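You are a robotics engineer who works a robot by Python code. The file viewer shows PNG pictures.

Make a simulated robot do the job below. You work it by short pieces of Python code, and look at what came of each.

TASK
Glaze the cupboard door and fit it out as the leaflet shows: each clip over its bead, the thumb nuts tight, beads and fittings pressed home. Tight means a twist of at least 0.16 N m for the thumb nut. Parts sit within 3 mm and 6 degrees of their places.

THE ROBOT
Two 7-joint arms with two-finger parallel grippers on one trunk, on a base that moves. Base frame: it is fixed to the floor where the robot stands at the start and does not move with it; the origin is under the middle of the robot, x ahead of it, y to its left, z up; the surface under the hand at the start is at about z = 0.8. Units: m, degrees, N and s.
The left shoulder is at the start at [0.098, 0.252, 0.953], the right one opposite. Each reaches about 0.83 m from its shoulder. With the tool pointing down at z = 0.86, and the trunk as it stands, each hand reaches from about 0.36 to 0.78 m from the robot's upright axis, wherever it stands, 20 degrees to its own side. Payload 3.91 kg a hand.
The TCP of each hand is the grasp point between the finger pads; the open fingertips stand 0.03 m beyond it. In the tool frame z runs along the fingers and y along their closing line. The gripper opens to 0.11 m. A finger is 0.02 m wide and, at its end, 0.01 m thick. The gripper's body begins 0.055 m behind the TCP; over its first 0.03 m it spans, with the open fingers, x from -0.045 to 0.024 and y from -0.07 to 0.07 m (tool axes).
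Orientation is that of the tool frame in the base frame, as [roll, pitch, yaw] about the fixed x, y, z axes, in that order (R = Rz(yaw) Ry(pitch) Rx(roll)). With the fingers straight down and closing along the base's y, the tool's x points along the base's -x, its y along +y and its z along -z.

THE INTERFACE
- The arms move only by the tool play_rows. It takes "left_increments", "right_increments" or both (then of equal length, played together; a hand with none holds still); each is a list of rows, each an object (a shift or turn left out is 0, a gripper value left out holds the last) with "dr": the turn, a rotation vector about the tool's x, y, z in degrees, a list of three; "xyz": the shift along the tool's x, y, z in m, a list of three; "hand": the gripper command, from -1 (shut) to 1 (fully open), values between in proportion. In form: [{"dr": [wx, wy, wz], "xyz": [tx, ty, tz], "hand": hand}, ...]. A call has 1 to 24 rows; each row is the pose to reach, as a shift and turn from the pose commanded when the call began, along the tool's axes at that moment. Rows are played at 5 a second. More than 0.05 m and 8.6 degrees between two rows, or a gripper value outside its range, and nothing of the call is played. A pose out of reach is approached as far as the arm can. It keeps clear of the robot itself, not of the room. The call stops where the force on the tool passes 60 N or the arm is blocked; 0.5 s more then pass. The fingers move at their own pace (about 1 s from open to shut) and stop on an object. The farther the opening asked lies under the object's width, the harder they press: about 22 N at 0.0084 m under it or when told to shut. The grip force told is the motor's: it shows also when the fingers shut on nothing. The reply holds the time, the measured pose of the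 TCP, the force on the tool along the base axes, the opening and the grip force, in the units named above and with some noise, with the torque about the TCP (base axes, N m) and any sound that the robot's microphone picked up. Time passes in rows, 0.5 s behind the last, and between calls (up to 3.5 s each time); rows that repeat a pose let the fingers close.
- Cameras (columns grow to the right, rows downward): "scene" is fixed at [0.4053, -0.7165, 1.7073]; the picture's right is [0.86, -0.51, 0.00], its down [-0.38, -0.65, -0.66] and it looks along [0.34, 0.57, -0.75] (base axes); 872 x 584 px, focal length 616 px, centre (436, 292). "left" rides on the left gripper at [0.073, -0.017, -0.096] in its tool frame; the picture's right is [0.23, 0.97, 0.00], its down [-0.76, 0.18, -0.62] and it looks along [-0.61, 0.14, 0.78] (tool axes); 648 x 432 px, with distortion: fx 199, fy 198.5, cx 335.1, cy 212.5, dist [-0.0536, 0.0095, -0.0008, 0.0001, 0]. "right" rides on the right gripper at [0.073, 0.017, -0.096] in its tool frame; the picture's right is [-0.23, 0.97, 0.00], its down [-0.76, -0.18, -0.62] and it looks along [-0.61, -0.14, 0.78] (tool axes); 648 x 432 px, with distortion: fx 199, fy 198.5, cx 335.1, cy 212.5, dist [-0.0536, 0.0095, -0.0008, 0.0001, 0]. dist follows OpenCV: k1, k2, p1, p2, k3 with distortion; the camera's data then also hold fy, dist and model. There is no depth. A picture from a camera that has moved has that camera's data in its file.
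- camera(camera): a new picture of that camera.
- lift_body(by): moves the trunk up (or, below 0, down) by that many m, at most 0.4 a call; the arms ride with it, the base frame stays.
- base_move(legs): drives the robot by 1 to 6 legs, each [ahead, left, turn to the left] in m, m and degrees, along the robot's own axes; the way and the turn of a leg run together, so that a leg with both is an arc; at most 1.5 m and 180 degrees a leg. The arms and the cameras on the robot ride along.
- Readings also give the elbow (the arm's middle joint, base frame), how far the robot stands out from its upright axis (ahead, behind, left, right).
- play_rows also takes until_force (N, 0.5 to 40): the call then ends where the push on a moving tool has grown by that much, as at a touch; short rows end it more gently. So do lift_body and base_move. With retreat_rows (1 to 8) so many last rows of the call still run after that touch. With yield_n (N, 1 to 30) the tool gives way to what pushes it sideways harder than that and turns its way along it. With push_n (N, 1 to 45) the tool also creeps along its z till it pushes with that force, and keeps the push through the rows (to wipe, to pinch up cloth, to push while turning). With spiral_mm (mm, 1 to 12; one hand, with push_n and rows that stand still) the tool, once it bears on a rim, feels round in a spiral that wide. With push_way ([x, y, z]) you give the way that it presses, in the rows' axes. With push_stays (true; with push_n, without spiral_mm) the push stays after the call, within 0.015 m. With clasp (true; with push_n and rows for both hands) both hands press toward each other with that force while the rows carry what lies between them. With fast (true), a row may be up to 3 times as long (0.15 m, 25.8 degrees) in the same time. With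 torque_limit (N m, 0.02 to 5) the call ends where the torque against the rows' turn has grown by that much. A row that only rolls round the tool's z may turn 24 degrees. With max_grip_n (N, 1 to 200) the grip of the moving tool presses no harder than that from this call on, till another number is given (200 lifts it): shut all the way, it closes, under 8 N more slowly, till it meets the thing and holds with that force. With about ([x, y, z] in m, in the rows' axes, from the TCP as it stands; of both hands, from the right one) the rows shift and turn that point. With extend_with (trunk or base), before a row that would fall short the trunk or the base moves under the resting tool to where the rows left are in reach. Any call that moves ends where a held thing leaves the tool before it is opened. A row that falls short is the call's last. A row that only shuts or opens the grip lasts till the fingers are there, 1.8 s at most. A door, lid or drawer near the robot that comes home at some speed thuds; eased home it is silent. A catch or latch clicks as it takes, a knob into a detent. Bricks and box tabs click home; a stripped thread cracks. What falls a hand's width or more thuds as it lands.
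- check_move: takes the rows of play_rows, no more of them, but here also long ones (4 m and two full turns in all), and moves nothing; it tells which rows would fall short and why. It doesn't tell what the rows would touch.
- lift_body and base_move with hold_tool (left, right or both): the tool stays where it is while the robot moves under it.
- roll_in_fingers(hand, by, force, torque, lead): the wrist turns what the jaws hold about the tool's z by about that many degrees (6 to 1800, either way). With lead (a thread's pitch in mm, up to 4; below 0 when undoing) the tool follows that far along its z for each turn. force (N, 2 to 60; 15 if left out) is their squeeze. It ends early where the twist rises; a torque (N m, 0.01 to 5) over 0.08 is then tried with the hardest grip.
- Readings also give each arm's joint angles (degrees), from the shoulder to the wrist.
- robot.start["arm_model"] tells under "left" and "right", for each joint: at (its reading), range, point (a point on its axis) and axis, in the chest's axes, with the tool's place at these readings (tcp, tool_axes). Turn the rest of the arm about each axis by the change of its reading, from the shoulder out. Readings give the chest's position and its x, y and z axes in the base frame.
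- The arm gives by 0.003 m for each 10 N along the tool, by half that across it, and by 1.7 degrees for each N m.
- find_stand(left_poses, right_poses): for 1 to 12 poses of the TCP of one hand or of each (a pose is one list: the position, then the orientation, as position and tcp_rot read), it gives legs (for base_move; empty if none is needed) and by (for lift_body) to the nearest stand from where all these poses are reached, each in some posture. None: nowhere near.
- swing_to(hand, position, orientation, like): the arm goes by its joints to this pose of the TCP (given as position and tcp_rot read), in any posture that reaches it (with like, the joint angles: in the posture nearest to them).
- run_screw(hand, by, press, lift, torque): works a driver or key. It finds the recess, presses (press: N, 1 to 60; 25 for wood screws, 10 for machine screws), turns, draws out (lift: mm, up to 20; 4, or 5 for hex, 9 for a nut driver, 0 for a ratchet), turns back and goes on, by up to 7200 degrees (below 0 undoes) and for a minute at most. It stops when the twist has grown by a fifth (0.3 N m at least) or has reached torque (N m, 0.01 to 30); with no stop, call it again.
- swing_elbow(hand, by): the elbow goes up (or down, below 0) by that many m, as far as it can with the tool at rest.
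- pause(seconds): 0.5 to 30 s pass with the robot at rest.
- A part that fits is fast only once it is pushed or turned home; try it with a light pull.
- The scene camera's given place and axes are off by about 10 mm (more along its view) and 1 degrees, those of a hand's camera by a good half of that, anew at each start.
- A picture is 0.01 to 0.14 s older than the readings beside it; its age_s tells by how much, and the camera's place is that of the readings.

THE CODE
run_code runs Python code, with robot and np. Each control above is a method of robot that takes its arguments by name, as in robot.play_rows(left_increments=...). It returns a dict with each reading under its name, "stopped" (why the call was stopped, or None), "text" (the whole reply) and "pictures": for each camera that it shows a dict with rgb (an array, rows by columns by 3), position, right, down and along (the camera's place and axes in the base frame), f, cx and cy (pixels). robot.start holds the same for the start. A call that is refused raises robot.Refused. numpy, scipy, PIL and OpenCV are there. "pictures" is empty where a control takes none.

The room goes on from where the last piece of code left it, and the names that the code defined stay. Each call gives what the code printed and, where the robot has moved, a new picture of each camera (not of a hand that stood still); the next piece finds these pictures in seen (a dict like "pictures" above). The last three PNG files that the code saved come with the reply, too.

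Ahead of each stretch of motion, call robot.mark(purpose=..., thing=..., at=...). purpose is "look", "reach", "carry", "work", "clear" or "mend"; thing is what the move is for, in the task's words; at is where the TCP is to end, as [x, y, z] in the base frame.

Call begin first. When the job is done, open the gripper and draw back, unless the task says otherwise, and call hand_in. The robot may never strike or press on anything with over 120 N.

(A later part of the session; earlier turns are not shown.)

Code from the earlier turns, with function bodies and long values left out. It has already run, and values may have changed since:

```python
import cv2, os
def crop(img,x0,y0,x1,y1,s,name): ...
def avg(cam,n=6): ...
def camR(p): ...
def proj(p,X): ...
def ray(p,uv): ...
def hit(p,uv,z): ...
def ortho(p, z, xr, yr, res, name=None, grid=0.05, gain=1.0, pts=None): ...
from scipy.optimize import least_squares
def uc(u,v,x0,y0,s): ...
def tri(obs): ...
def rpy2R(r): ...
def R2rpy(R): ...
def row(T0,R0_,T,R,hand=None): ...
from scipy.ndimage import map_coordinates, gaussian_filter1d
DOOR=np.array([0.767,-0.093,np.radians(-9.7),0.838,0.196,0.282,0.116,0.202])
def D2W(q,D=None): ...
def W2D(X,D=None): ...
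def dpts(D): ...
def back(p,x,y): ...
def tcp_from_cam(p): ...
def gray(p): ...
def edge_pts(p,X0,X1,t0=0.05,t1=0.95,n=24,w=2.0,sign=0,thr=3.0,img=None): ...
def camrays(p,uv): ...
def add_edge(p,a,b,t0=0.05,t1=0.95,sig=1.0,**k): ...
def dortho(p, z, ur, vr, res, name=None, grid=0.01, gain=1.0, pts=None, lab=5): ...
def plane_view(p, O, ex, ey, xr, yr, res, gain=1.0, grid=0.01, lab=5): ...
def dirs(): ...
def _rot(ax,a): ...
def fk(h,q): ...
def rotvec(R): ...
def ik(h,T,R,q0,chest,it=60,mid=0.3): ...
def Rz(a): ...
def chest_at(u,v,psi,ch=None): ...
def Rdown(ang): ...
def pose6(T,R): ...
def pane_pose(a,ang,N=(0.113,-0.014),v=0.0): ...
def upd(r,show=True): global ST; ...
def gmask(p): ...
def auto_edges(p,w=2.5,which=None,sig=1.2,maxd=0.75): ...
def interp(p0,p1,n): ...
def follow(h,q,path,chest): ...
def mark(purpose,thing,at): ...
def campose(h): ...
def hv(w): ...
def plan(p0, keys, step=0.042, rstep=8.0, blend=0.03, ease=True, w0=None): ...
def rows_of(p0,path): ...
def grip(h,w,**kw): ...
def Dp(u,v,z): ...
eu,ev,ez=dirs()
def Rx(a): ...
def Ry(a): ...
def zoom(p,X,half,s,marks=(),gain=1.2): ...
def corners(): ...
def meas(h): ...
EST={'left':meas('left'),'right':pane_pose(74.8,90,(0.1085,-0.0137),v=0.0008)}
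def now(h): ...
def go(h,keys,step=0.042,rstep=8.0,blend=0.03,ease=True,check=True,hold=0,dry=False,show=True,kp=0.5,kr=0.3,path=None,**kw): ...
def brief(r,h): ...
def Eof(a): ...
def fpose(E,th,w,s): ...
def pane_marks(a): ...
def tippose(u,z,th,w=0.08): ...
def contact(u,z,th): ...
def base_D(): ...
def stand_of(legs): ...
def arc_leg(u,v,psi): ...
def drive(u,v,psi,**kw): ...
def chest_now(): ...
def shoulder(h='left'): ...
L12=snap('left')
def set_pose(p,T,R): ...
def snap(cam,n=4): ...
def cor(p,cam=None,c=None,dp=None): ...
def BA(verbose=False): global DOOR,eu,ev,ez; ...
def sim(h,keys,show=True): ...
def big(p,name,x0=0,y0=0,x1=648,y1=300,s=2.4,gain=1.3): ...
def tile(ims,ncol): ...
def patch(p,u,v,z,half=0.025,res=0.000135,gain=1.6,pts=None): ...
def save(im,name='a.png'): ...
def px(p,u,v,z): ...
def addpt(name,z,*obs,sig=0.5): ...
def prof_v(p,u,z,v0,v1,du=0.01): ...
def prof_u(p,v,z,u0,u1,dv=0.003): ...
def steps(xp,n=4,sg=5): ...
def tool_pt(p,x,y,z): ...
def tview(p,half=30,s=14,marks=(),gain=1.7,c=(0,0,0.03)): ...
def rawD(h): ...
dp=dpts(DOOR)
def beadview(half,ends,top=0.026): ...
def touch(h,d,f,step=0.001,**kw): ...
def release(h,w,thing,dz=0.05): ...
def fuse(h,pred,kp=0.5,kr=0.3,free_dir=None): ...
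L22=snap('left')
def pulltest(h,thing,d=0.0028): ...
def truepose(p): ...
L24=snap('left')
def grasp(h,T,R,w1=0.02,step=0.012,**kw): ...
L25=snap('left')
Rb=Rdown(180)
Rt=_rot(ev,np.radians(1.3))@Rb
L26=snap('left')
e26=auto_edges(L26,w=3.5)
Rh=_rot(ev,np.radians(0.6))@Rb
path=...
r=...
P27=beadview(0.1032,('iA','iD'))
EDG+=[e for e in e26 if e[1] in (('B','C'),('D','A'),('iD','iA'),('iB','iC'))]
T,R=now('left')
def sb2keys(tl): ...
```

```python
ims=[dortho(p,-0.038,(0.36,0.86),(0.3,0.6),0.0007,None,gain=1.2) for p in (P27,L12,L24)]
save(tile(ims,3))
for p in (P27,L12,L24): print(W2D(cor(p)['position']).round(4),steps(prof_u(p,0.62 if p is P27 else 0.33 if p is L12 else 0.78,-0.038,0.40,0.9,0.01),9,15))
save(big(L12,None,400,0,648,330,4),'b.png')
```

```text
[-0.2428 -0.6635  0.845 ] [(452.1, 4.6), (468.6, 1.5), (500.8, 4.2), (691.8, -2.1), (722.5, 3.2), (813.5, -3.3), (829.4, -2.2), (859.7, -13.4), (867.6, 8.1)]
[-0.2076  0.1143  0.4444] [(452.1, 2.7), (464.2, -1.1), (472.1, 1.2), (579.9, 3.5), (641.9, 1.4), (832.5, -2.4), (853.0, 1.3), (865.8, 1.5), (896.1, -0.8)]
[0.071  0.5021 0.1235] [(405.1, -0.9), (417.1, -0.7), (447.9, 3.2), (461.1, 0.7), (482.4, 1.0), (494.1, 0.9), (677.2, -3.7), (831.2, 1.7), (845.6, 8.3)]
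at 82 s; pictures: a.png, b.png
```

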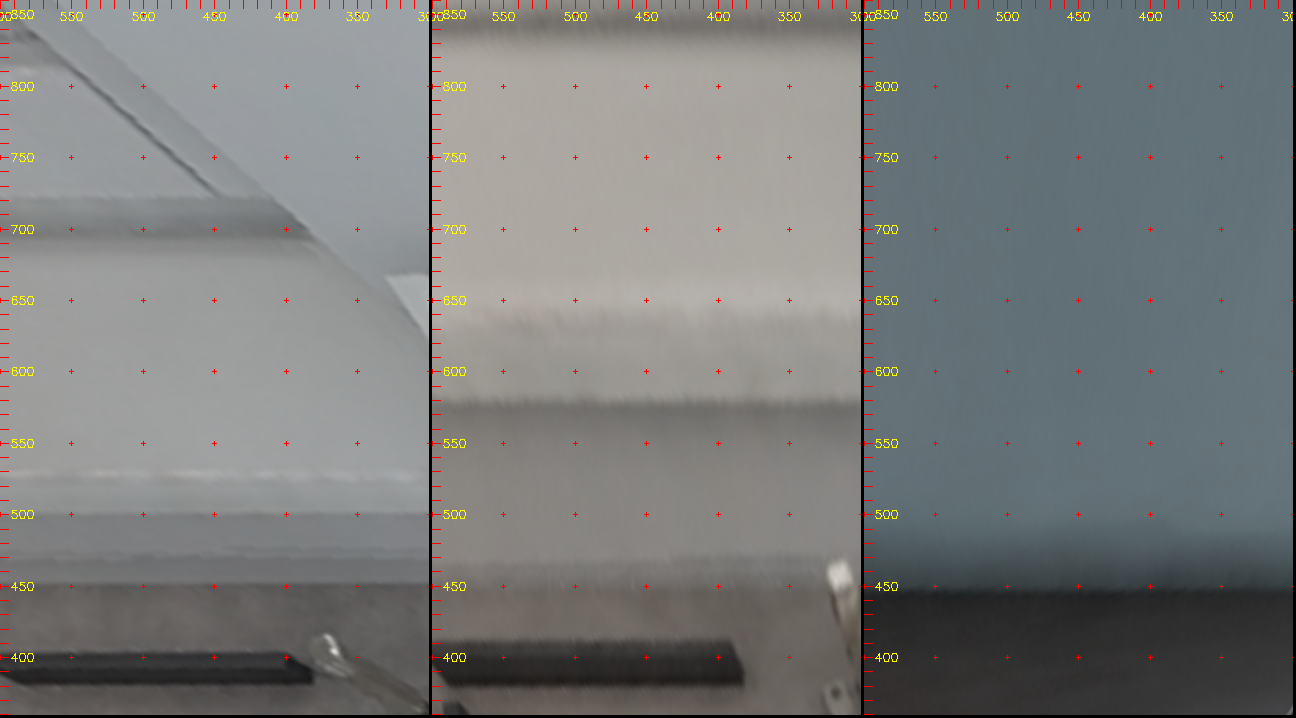

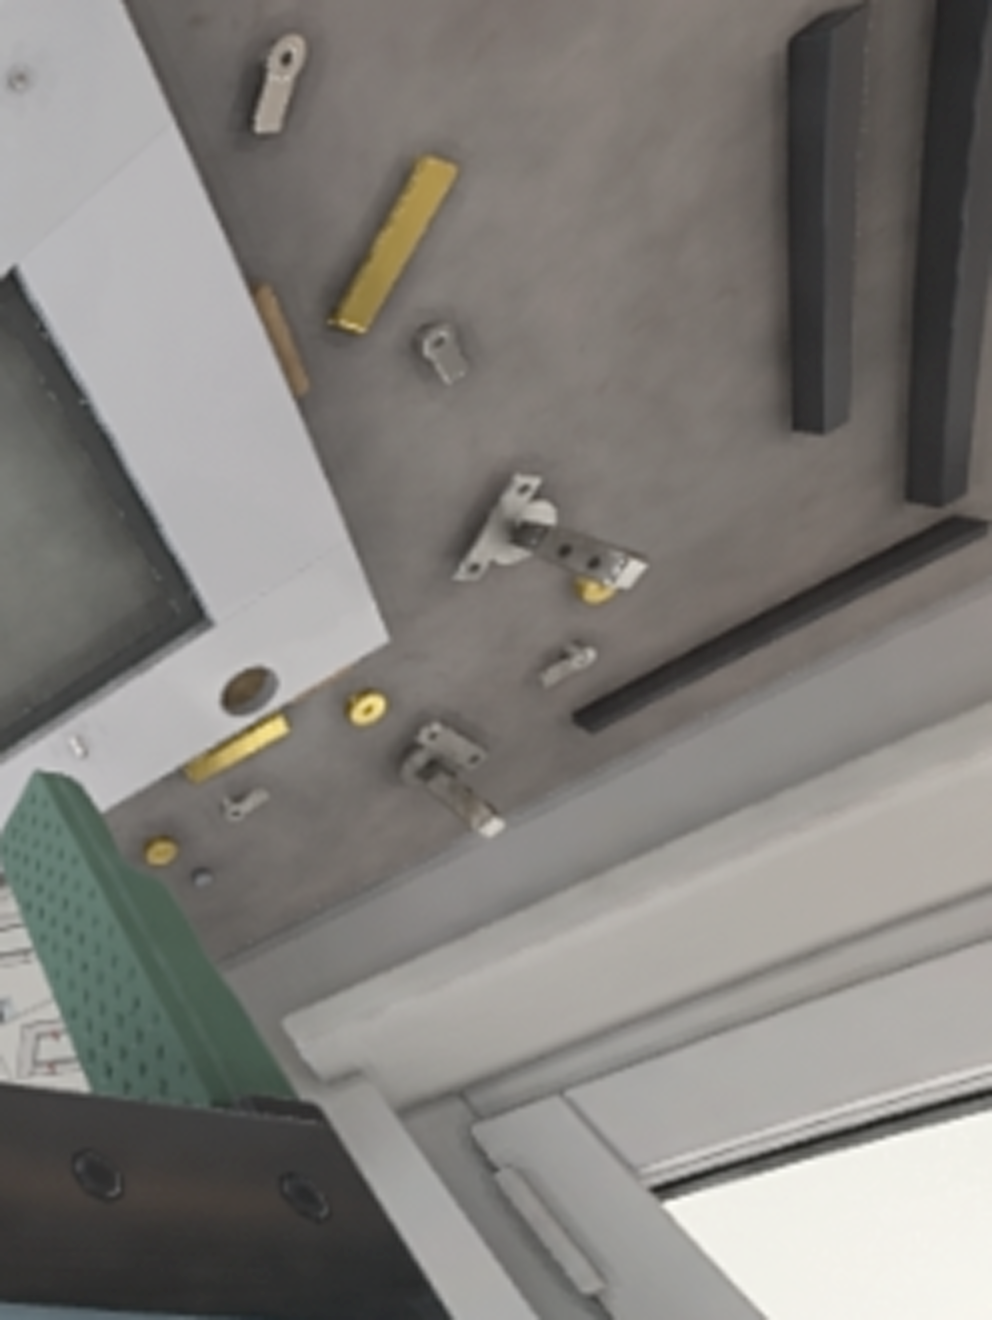

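```python
def tool_hit(p,uv,axis,val):
    T,R=p['tcp']; q=cor(p,dp=np.zeros(6)); o=R.T@(q['position']-T); d=R.T@ray(q,np.array(uv,float)); return o+d*(val-o[axis])/d[axis]
for uv in [(182,239),(475,276),(139,296),(512,332)]: print(uv,(tool_hit(L24,uv,0,0.024)*1000).round(1))
for uv in [(131,303),(515,337)]: print('housing',uv,(tool_hit(L24,uv,0,0.024)*1000).round(1))
T,R=now('left')
box=[T+R@np.array([x,y,z]) for x in (-0.045,0.024) for y in (-0.058,0.058) for z in (-0.055,-0.085,-0.115)]
save(zoom(P27,T-R[:,2]*0.08,70,9,box,gain=1.3))
```

```text
(182, 239) [ 24.  -53.7 -55.6]
(475, 276) [ 24.   51.5 -53.2]
(139, 296) [ 24.  -53.2 -74.3]
(512, 332) [ 24.   52.8 -73.9]
housing (131, 303) [ 24.  -53.7 -76.2]
housing (515, 337) [ 24.   52.8 -75.4]
at 82 s; pictures: a.png
```

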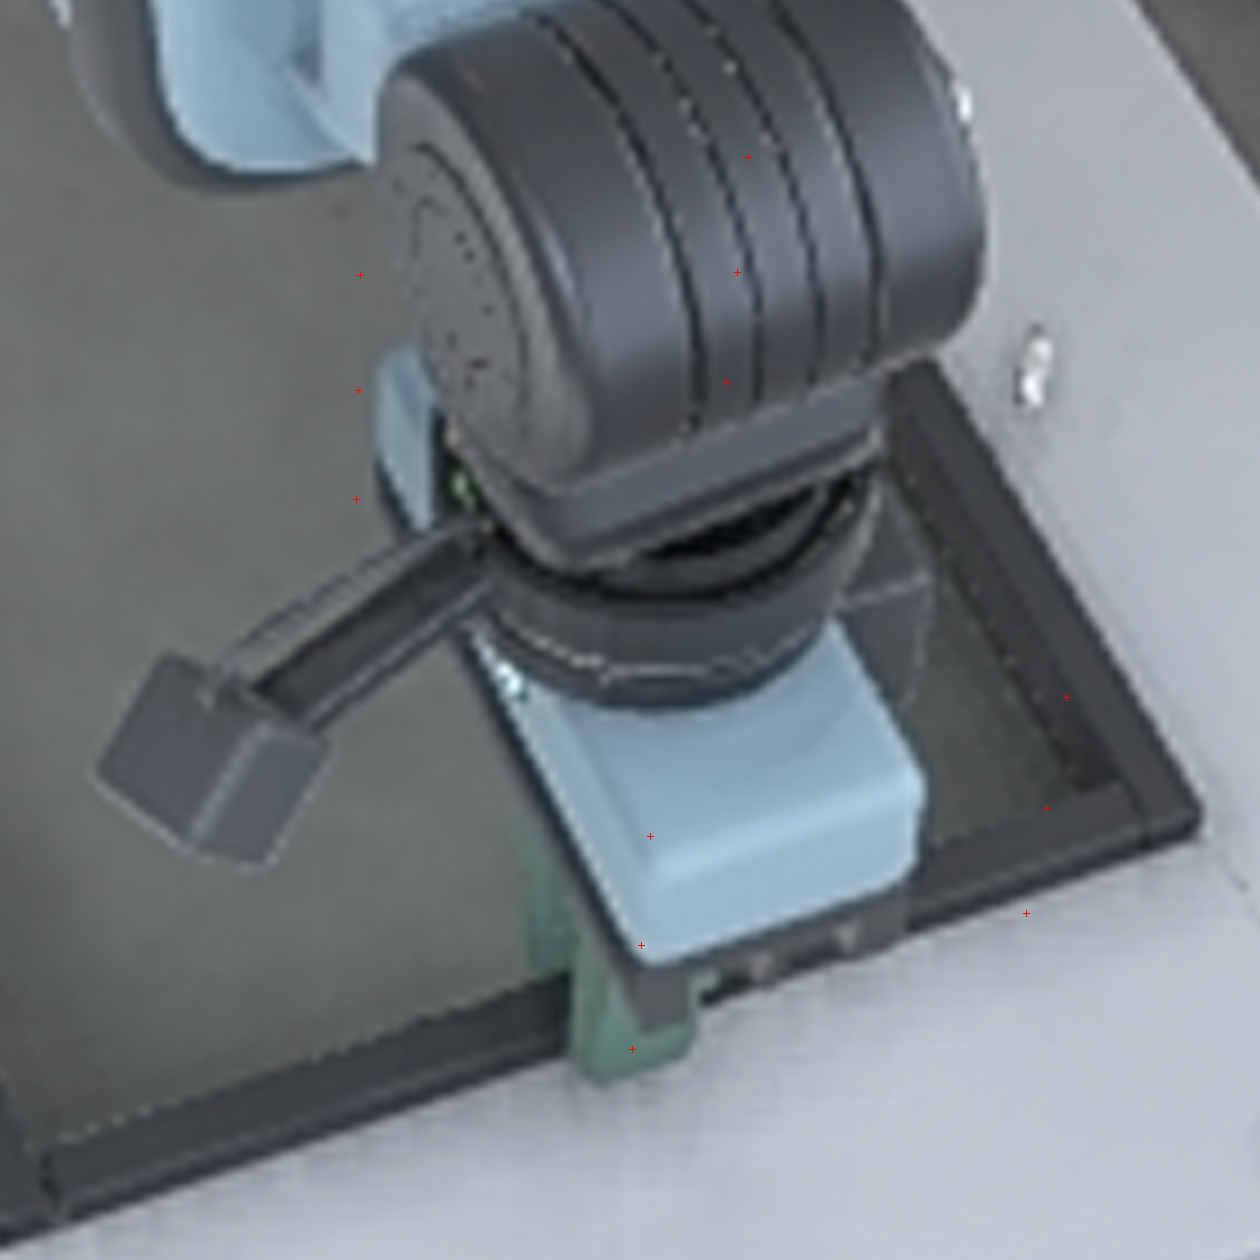

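```python
release('left',0.024,'short bead')
T,R=now('left')
tl=21; Rg=_rot(ev,-np.radians(tl))@Rdown(90); tip=Dp(0.3868,0.4846,-0.0275); Tg=tip-Rg[:,2]*0.03
keys=[(T+ez*0.055,R),(Dp(0.09,0.15,0.13),Rdown(145)),(Dp(0.26,0.43,0.125),_rot(ev,-np.radians(tl))@Rdown(98)),(Tg-Rg[:,2]*0.075,Rg),(Tg-Rg[:,2]*0.035,Rg)]
mark('reach','short bead',Tg)
r=go('left',keys,blend=0.02); print(rawD('left'))
L28=snap('left')
print([steps(prof_u(L28,v,-0.0222,0.365,0.41,0.005),4) for v in (0.51,0.55)],steps(prof_v(L28,0.387,-0.0222,0.575,0.595,0.003),3))
T,R=now('left'); print('body corner',(W2D(Tg+Rg@np.array([0,0.053,-0.055]))*1000).round(0))
sill=[Dp(0.416,v,z) for v in (0.3,0.35,0.4,0.45,0.5) for z in (0.062,0.0904)]
im=big(L28,None,0,0,648,432,2.2,1.3)
for X in sill:
    uv=(proj(cor(L28),X)+0.5)*2.2
    if np.abs(uv).max()<3000: cv2.drawMarker(im,(int(uv[0]),int(uv[1])),(255,0,0),cv2.MARKER_CROSS,9,1)
save(im)
```

```text
time: 82.4; mean force: [0.51, 0.12, 0.47]; opening: 0.0242; gripper_force: 0.0; joint angles: [119.6, 11.1, -78.2, 42.5, 79.6, -95.2, 85.8]; left roll: [250.0, -90.0] | F [-0.2 -0.4 -0.3] M [0.01 0.01 0.01] | D [  -0.3 -193.7   34.9] ang -179.9 z [-0.002 -0.    -1.   ]
time: 87.5; opening: 0.0242; gripper_force: 0.1; joint angles: [114.2, 97.9, -84.0, 63.1, 84.3, -68.6, -67.9]; left roll: [100.0, -240.0] | F [-0.3  1.   0.5] M [0.   0.   0.02] | D [360.7 486.2  33.6] ang 90.2 z [ 0.358  0.003 -0.934]
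   meas-pred mm [-2.4  1.5 -0.6] deg [ 0.22 -0.03  0.18] EST [361.4 485.6  32.9]
(array([361.5, 486. ,  31.5]), array([360.7, 486.2,  33.6]))
[[(374.6, -14.7), (382.6, 3.8), (393.5, 11.8), (399.4, 3.4)], [(374.8, -16.9), (382.7, 4.0), (393.5, 12.1), (398.8, 4.5)]] [(578.8, 0.8), (586.4, 0.9), (588.8, 14.7)]
body corner [406. 485.  71.]
at 87 s; pictures: scene, left, a.png
```

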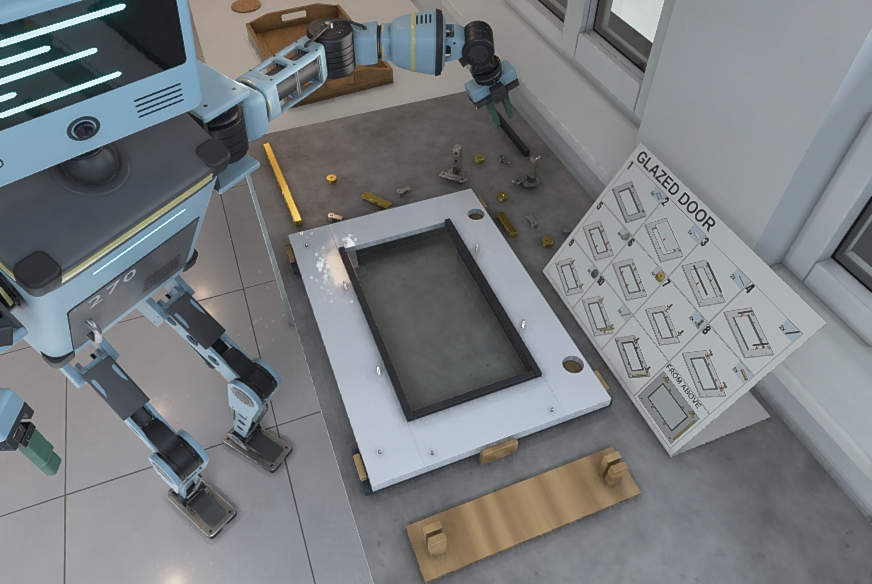

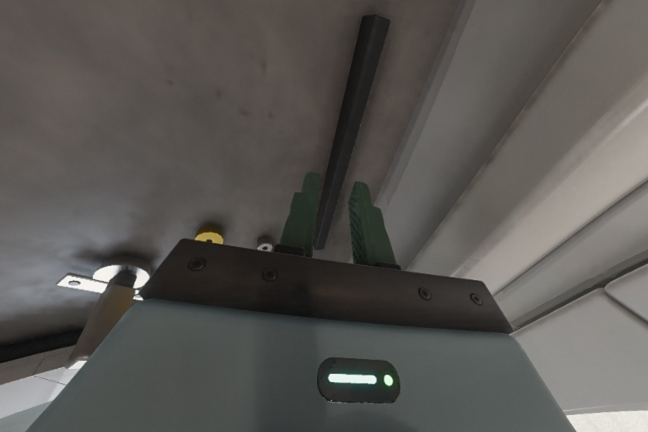

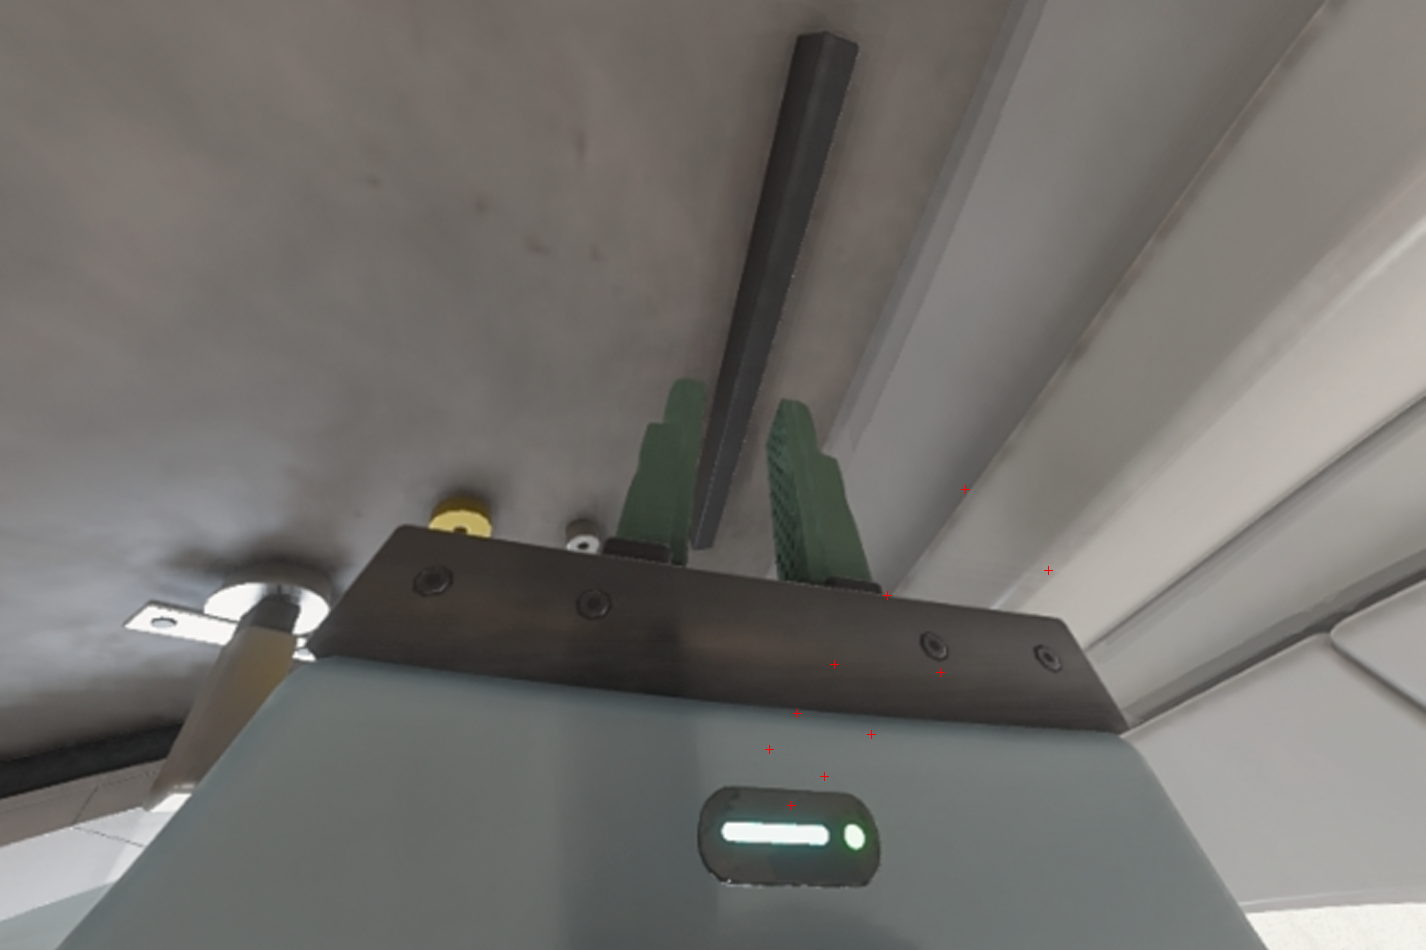

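```python
tip=Dp(0.388,0.4853,-0.0275); Tg=tip-Rg[:,2]*0.03
r=go('left',[(Tg,Rg)],step=0.006,ease=False,until_force=4.0)
print(rawD('left'))
L29=snap('left')
print([steps(prof_u(L29,v,-0.0222,0.365,0.41,0.005),4) for v in (0.52,0.56)])
```

```text
time: 89.3; opening: 0.0242; gripper_force: 0.0; joint angles: [111.3, 93.6, -87.5, 55.5, 88.9, -63.0, -71.1]; left roll: [100.0, -240.0] | F [0.4 0.7 0.2] M [ 0.01  0.01 -0.03] | D [377.5 486.2   0. ] ang 90.2 z [ 0.358  0.003 -0.934]
   meas-pred mm [ 0.3  0.7 -0.6] deg [ 0.2  -0.    0.21] EST [377.4 485.6   0.2]
(array([377.7, 485.8,  -0.2]), array([377.5, 486.2,   0. ]))
[[(374.2, -16.8), (382.2, 3.6), (392.9, 13.7), (401.0, 3.2)], [(374.3, -20.9), (382.2, 4.9), (393.0, 17.4), (397.5, 4.1)]]
at 89 s; pictures: scene, left
```

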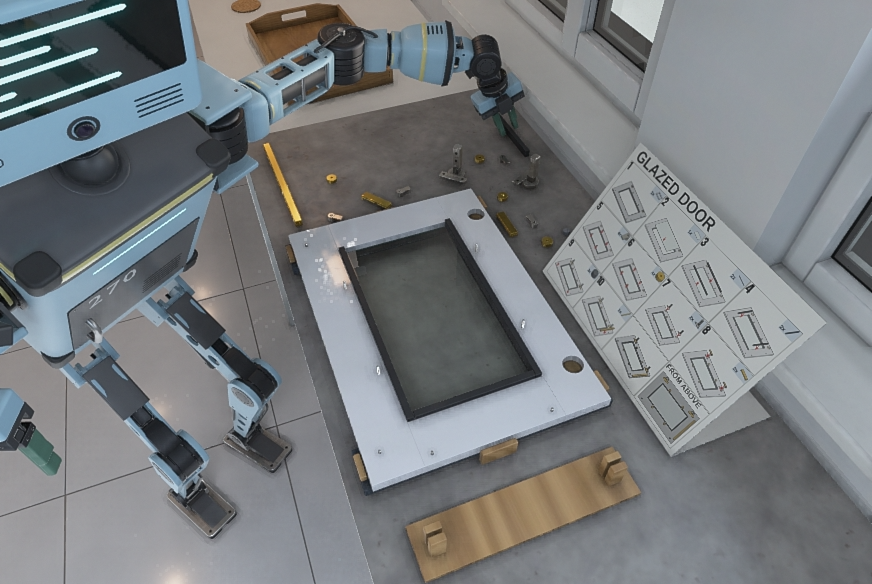

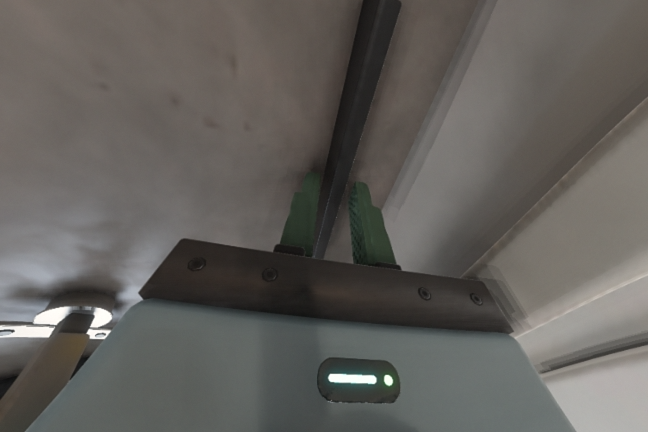

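```python
r=grip('left',0.0)
L30=snap('left')
def tprof(p,x,z,y0,y1,dx=0.005):
    ys=np.arange(y0,y1,0.0001); q=cor(p,dp=np.zeros(6)); g=gray(p); pr=0; T,R=p['tcp']
    for xx in np.linspace(x-dx,x+dx,21):
        uv=proj(q,T+np.stack([np.full_like(ys,xx),ys,np.full_like(ys,z)],-1)@R.T); pr=pr+map_coordinates(g,[uv[:,1],uv[:,0]],order=1)/21
    return ys,pr
for p in (L29,L30): print([steps(tprof(p,x,0.025,-0.02,0.02),4) for x in (0.035,0.075)])
save(tile([big(p,None,290,0,420,220,5,2.0) for p in (L29,L30)],2))
```

```text
time: 89.9; mean force: [-0.37, -0.06, 1.48]; opening: 0.0128; gripper_force: 21.9; joint angles: [111.4, 93.6, -87.4, 55.6, 88.8, -63.1, -71.0]; left roll: [100.0, -240.0] | F [-1.6  0.5  2.7] M [0.01 0.   0.  ] | D [377.  485.1   1.3] ang 90.2 z [ 0.358  0.003 -0.934]
[[(-10.7, -17.2), (-3.3, 3.9), (6.1, 14.6), (12.9, 3.7)], [(-10.6, -21.2), (-3.2, 5.3), (6.2, 18.7), (10.0, 4.7)]]
[[(-12.0, -4.0), (-9.8, -13.8), (6.1, 15.9), (10.7, 3.8)], [(-9.7, -18.6), (-3.7, 5.5), (6.1, 17.5), (9.9, 4.3)]]
at 90 s; pictures: scene, left, a.png
```

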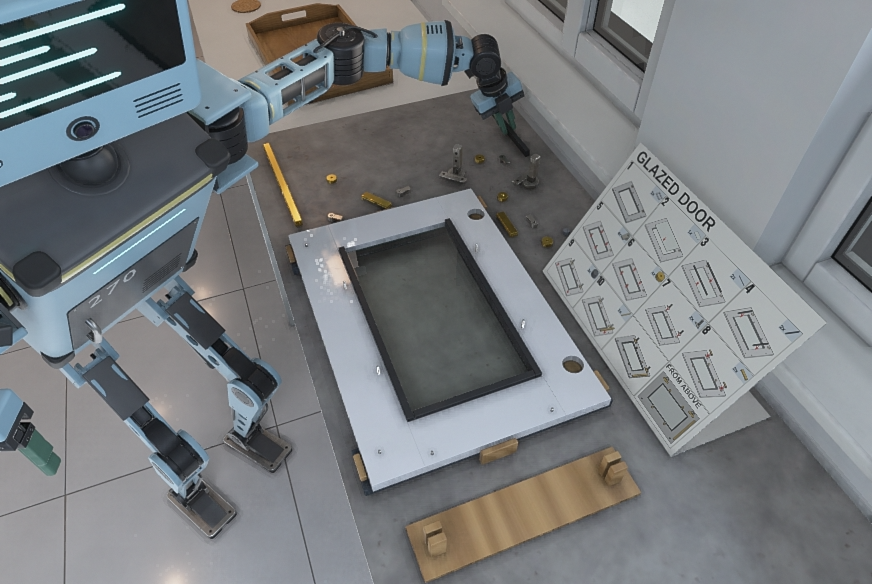

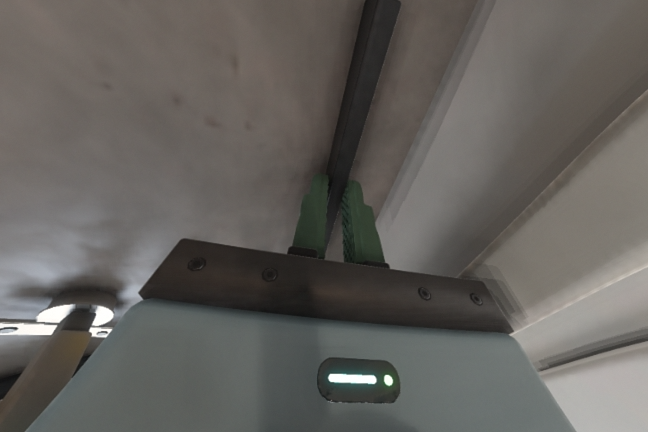

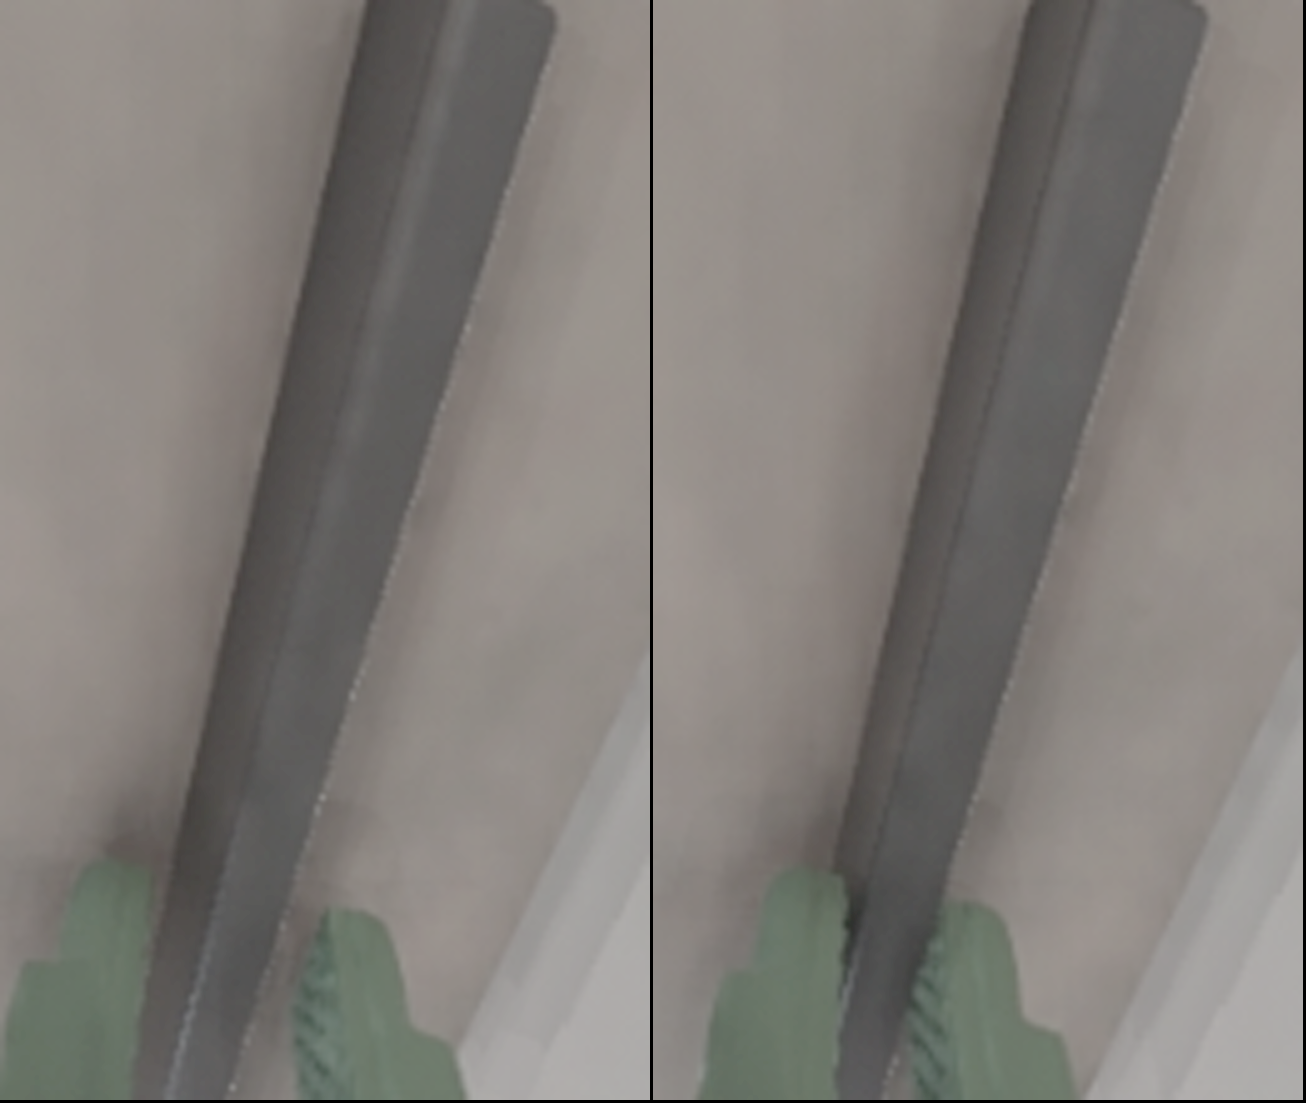

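```python
def sb2_pose(u,v,zb,beta,hook=0.0,B=(0.0067,0.027)):
    b=np.radians(beta); bc=np.array([0,B[0]-0.006*np.cos(b)-0.016*np.sin(b),B[1]-0.006*np.sin(b)+0.016*np.cos(b)])
    R=_rot(ev,np.radians(hook))@_rot(eu,b)@Rdown(180); return Dp(u,v,zb)-R@bc,R
T,R=now('left')
Th,Rh_=sb2_pose(-0.0005,0.193,0.013,15,1.3)
keys=[(T-R[:,2]*0.05,R),(T-R[:,2]*0.10+ez*0.015,R),(Dp(0.17,0.35,0.12),Rz(45)@R),(Th+ez*0.045+eu*0.02,Rz(-6)@Rh_),(Th,Rh_)]
mark('carry','short bead',sb2_pose(0,0.1955,-0.01,15)[0])
r=go('left',keys,blend=0.02); print(rawD('left'))
L31=snap('left'); e31=auto_edges(L31,w=3.5)
print([steps(tprof(L31,x,0.025,-0.02,0.02),5) for x in (0.035,0.055,0.075)])
P31=snap('scene')
T,R=now('left'); b=np.radians(15)
cs=[T+R@np.array([sx*0.1032,0.0067-k*0.012*np.cos(b)-j*0.016*np.sin(b),0.027-k*0.012*np.sin(b)+j*0.016*np.cos(b)]) for sx in(-1,1) for k in (0,1) for j in (0,1)]
print((W2D(np.array(cs))*1000).round(1))
save(tile([zoom(P31,dp[k],25,14,cs+[dp[k]],gain=1.5) for k in ('iB','iC')],2))
save(tile([big(p,None,290,0,420,220,5,2.0) for p in (L30,L31)],2),'b.png')
```

```text
time: 95.2; opening: 0.0112; gripper_force: 21.8; joint angles: [130.6, 74.0, -95.0, 123.3, 98.4, -105.0, 104.8]; left roll: [270.0, -80.0] | F [ 0.7 -0.3 -0.1] M [ 0.03 -0.04  0.02] | D [  2.2 184.3  54. ] ang 179.9 z [-0.025  0.261 -0.965]
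   meas-pred mm [ 1.4 -0.7  0. ] deg [ 0.04  0.2  -0.1 ] EST [  1.3 185.2  53.4]
(array([  1.5, 185.3,  52.7]), array([  2.2, 184.3,  54. ]))
left BC 20 off -1.43 
left iCiD 6 off 0.38 wall
[[(-8.2, 8.6), (-6.1, -4.2), (-4.2, -7.5), (5.7, 33.1), (9.9, 4.0)], [(-8.2, 10.2), (-6.0, -5.9), (-4.2, -6.6), (5.7, 36.4), (9.5, 4.5)], [(-8.1, 8.2), (-6.0, -4.7), (-4.2, -6.9), (5.7, 36.9), (9.1, 4.9)]]
[[ 103.9  198.6   26.6]
 [ 103.6  198.6   10.6]
 [ 103.9  186.6   26.6]
 [ 103.6  186.6   10.6]
 [-102.4  198.7   31.5]
 [-102.8  198.7   15.5]
 [-102.4  186.7   31.5]
 [-102.8  186.7   15.5]]
at 95 s; pictures: scene, left, a.png, b.png
```

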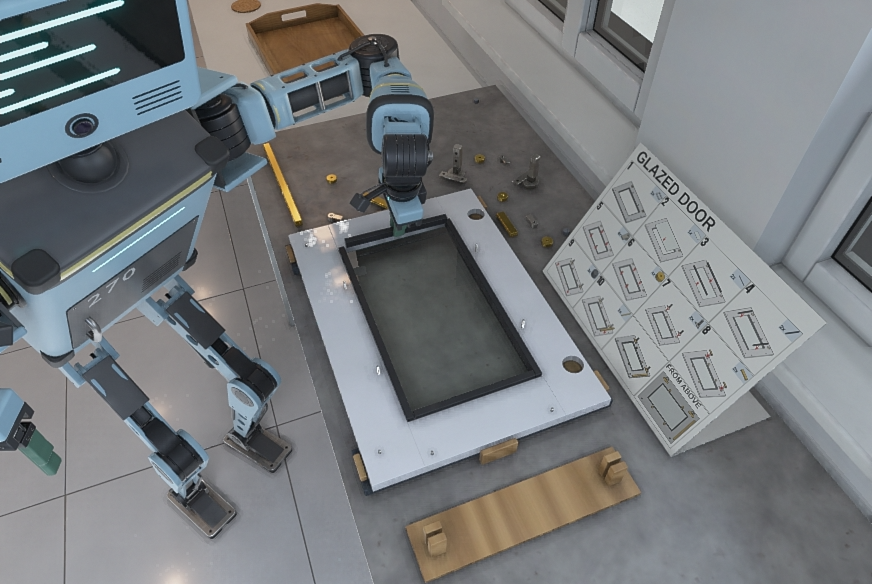

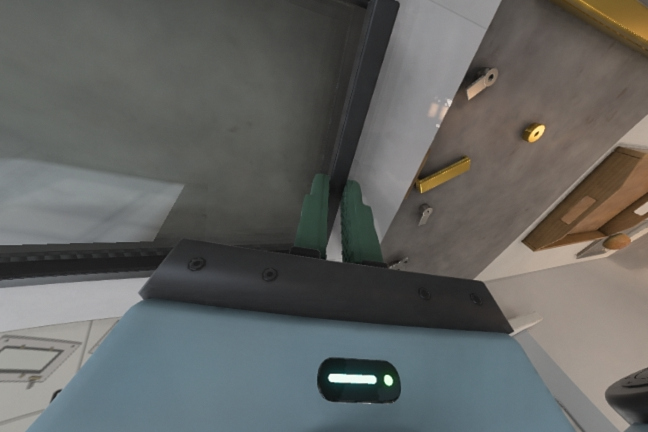

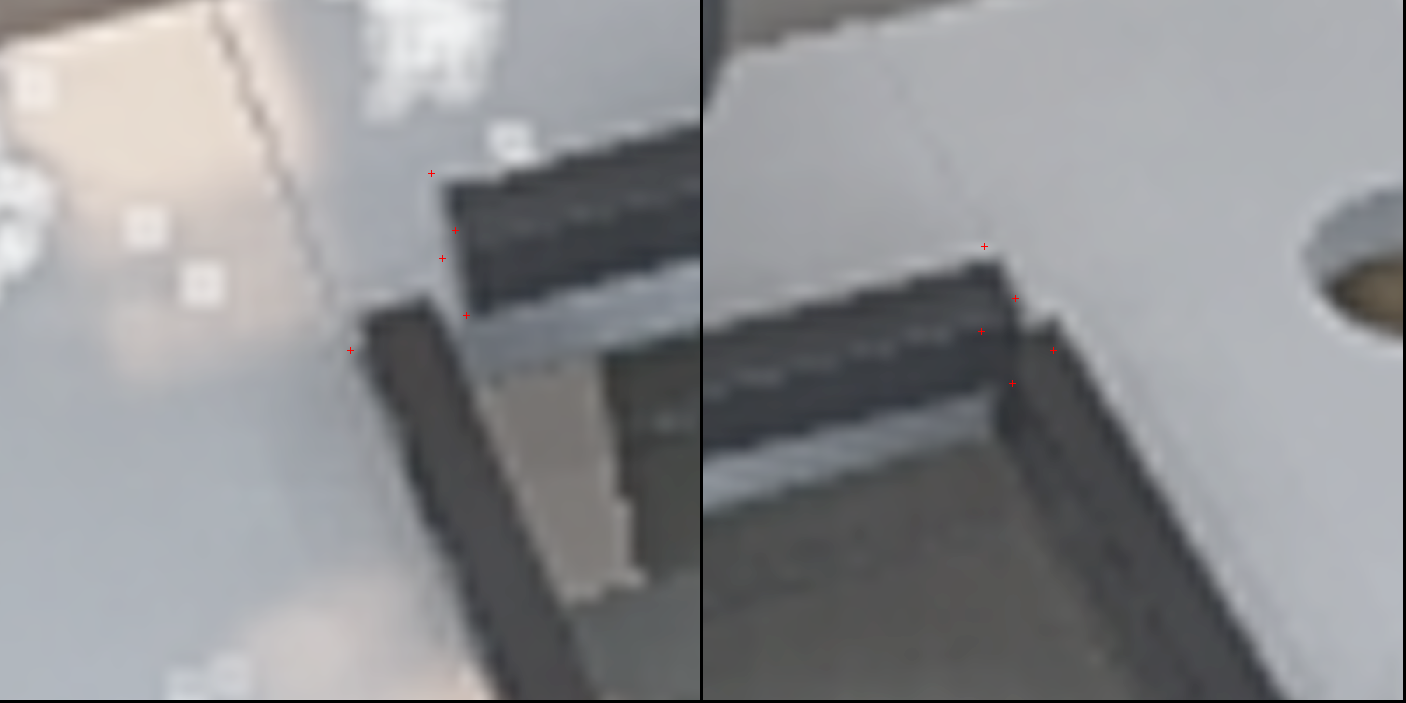

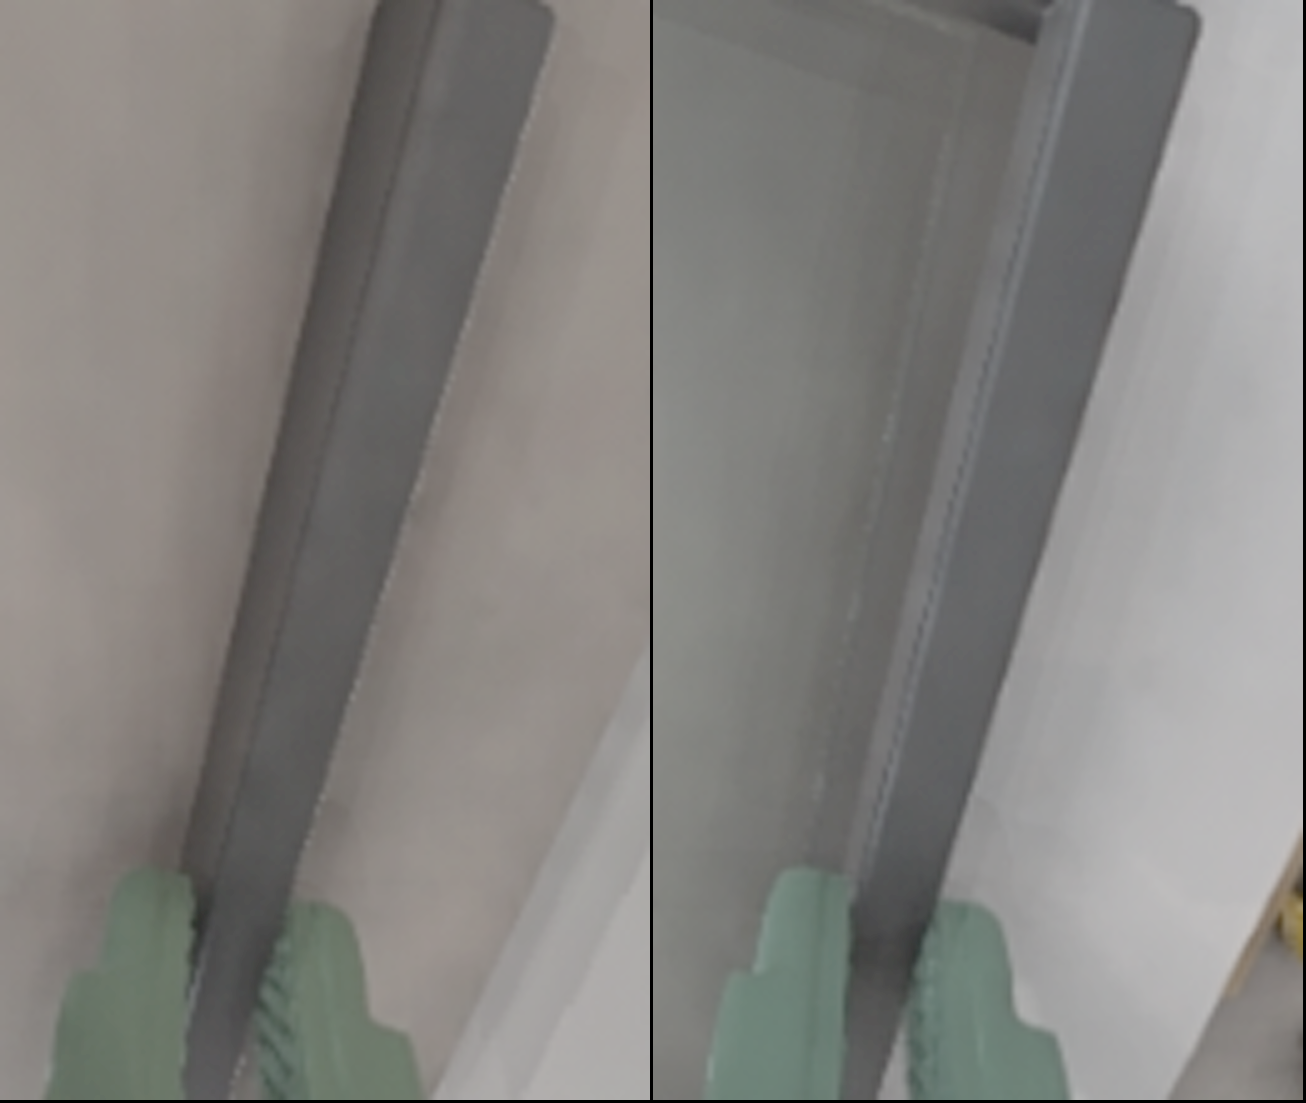

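```python
for nm,p in (('L26',L26),('L22',L22),('L25',L25),('L31',L31)): print(nm,[steps(tprof(p,x,0.025,-0.015,0.012),4,3) for x in (0.04,0.075)])
import matplotlib
matplotlib.use('Agg'); import matplotlib.pyplot as plt
plt.figure(figsize=(10,5))
for nm,p in (('L26',L26),('L22',L22),('L25',L25),('L29',L29),('L30',L30),('L31',L31)):
    y,pr=tprof(p,0.06,0.025,-0.015,0.012,0.015); plt.plot(y*1000,pr,label=nm)
plt.legend(); plt.grid(); plt.xticks(range(-15,13)); plt.savefig('a.png'); plt.close()
```

```text
L26 [[(-10.7, -78.2), (-7.4, 58.3), (-6.0, -36.9), (5.5, 24.0)], [(-10.6, -94.1), (-7.3, 64.9), (-6.0, -46.9), (5.5, 18.7)]]
L22 [[(-8.7, -60.3), (-7.4, 58.2), (-5.8, -34.0), (5.6, 18.5)], [(-8.7, -66.6), (-7.4, 58.4), (-5.7, -36.5), (5.7, 17.5)]]
L25 [[(-9.8, -4.8), (-7.2, 8.2), (-4.8, -3.7), (5.3, 9.3)], [(-9.4, -5.5), (-7.0, 10.3), (-6.1, -5.2), (5.4, 8.7)]]
L31 [[(-8.2, 10.5), (-6.1, -7.1), (-4.3, -10.5), (5.7, 45.0)], [(-8.1, 11.0), (-5.9, -8.8), (-4.3, -10.8), (5.7, 49.6)]]
Traceback (most recent call last):
  File "code63", line 3, in <module>
    import matplotlib
ModuleNotFoundError: No module named 'matplotlib'
at 95 s; pictures: none, as the robot has not moved
```

```python
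def pnp(p,edges=(),pts=(),sp=0.0008,sr=0.002):
    P=dpts(DOOR)
    def f(x):
        q=cor(p,dp=x); r=[x/([sp]*3+[sr]*3)]
        for _,(a,b),rays,s in edges:
            n=np.cross(P[a]-q['position'],P[b]-q['position']); n/=np.linalg.norm(n); r.append((rays@camR(q))@n*p['f']/s)
        for X,uv,s in pts: r.append((proj(q,X)-uv)/s)
        return np.concatenate(r)
    s=least_squares(f,np.zeros(6),x_scale=0.001); p['dp']=s.x; T,R=truepose(p)
    print('pnp: TCP',(W2D(T)*1000).round(1),'was',(W2D(p['tcp'][0])*1000).round(1),'rot',np.degrees(rotvec(R@p['tcp'][1].T)).round(2),'rms',np.sqrt(np.mean(s.fun[6:]**2)).round(2)); return T,R
pnp(L31,[e for e in e31 if e[1]==('B','C')])
print(tool_hit(L31,uc(1197-653,14,290,0,5),2,0.027)*1000)
save(tile([big(p,None,360,0,410,25,14,2.0) for p in (L25,L26,L29,L31)],2))
```

```text
pnp: TCP [  1.3 184.4  52.6] was [  1.3 185.2  53.4] rot [-0.06  0.03 -0.01] rms 0.14
[103.67611869   5.37788557  27.        ]
at 95 s; pictures: a.png
```

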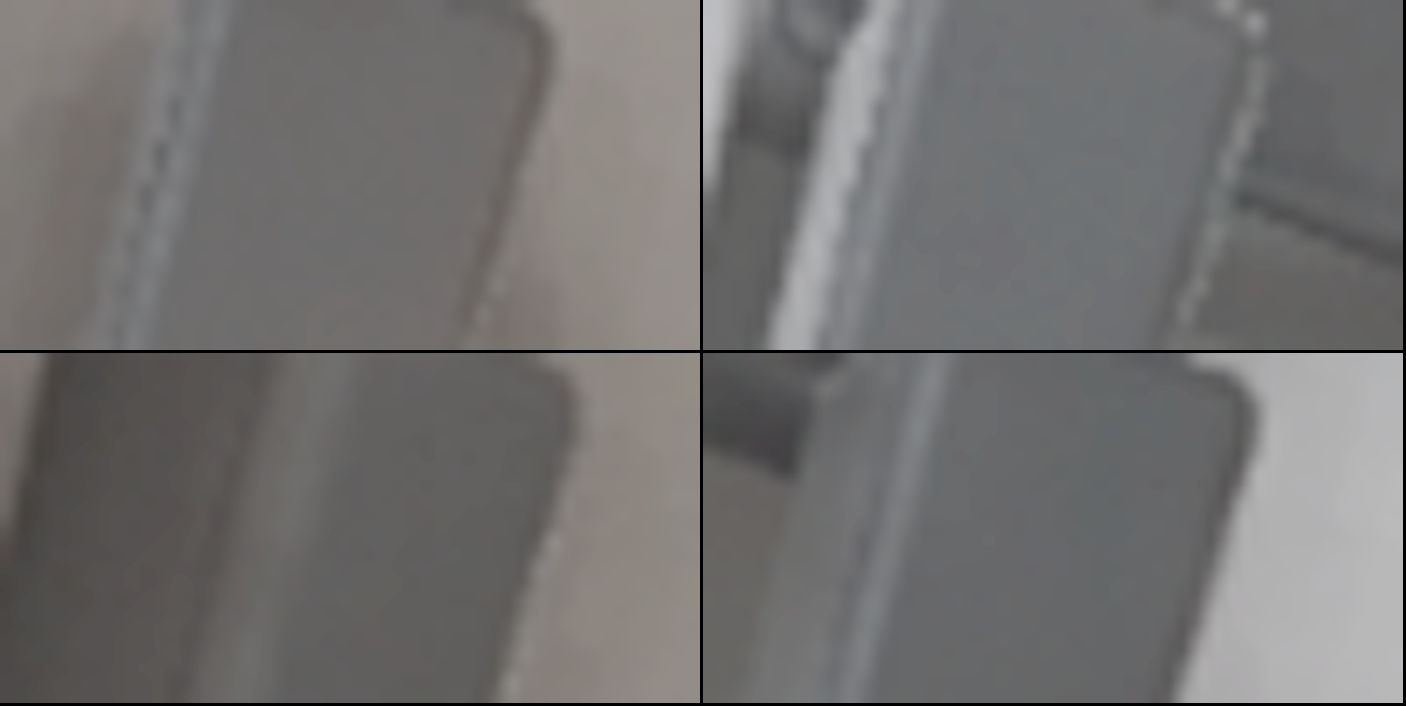

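```python
EST['left']=(Dp(0.0022,0.1844,0.053),EST['left'][1])
B=(0.006,0.0265)
spec=[(-0.0003,0.1925,0.0125,10,1.3),(-0.0008,0.1925,0.0115,5,1.3),(-0.001,0.1925,0.0095,3,1.3),(-0.0006,0.1925,0.007,3,1.3),(0.0012,0.1925,0.0055,3,1.3),(0.0012,0.1925,0.003,3,0.6),(0.0004,0.193,-0.0005,2.5,0),(0,0.194,-0.004,2.5,0),(-0.0002,0.1948,-0.007,2.5,0),(-0.0002,0.1951,-0.0095,2.5,0),(-0.0002,0.1951,-0.012,2.5,0),(-0.0002,0.1951,-0.0145,2.5,0)]
path=[sb2_pose(*s,B=B)+(None,) for s in spec]
r=go('left',[],path=path,until_force=7.0,kp=0.0,kr=0.0)
print(rawD('left'))
if 'snap' in r['text']: r=pulltest('left','short bead',0.0035)
P32=beadview(0.1032,('iB','iC'))
```

```text
time: 98.2; opening: 0.0113; gripper_force: 21.8; joint angles: [127.5, 83.5, -93.6, 130.8, 91.7, -93.1, 102.5]; left roll: [270.0, -70.0]; heard: snap; stopped in row 12 (left hand): the force on the tool changed by as much as was asked; the commanded pose now lies on the row's line, as far along as the tool got | F [ 3.   0.7 -1.6] M [ 0.08 -0.1   0.  ] | D [ -0.9 195.2  33.5] ang -179.8 z [ 0.002  0.045 -0.999]
   meas-pred mm [-0.4  1.2  0.2] deg [0.16 0.03 0.14] EST [ -0.2 193.9  32.8]
(array([ -0.2, 195.1,  32.3]), array([ -0.9, 195.2,  33.5]))
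time: 99.4; opening: 0.0112; gripper_force: 22.3; joint angles: [127.4, 83.7, -93.3, 130.8, 91.9, -93.1, 102.2]; left roll: [270.0, -70.0]; heard: pop; stopped in row 3 (left hand): the force on the tool changed by as much as was asked; the commanded pose now lies on the row's line, as far along as the tool got | F [ 0.1 -0.4  0.1] M [-0.    0.02 -0.02] | D [ -1.  195.5  34.6] ang -180.0 z [-0.004  0.045 -0.999]
   meas-pred mm [-0.8  1.6  0.1] deg [ 0.07  0.2  -0.  ] EST [ -0.2 193.9  34.5]
pull: rose 1.6 mm [0.0, -0.4, 0.1]
at 99 s; pictures: scene, left, a.png
```

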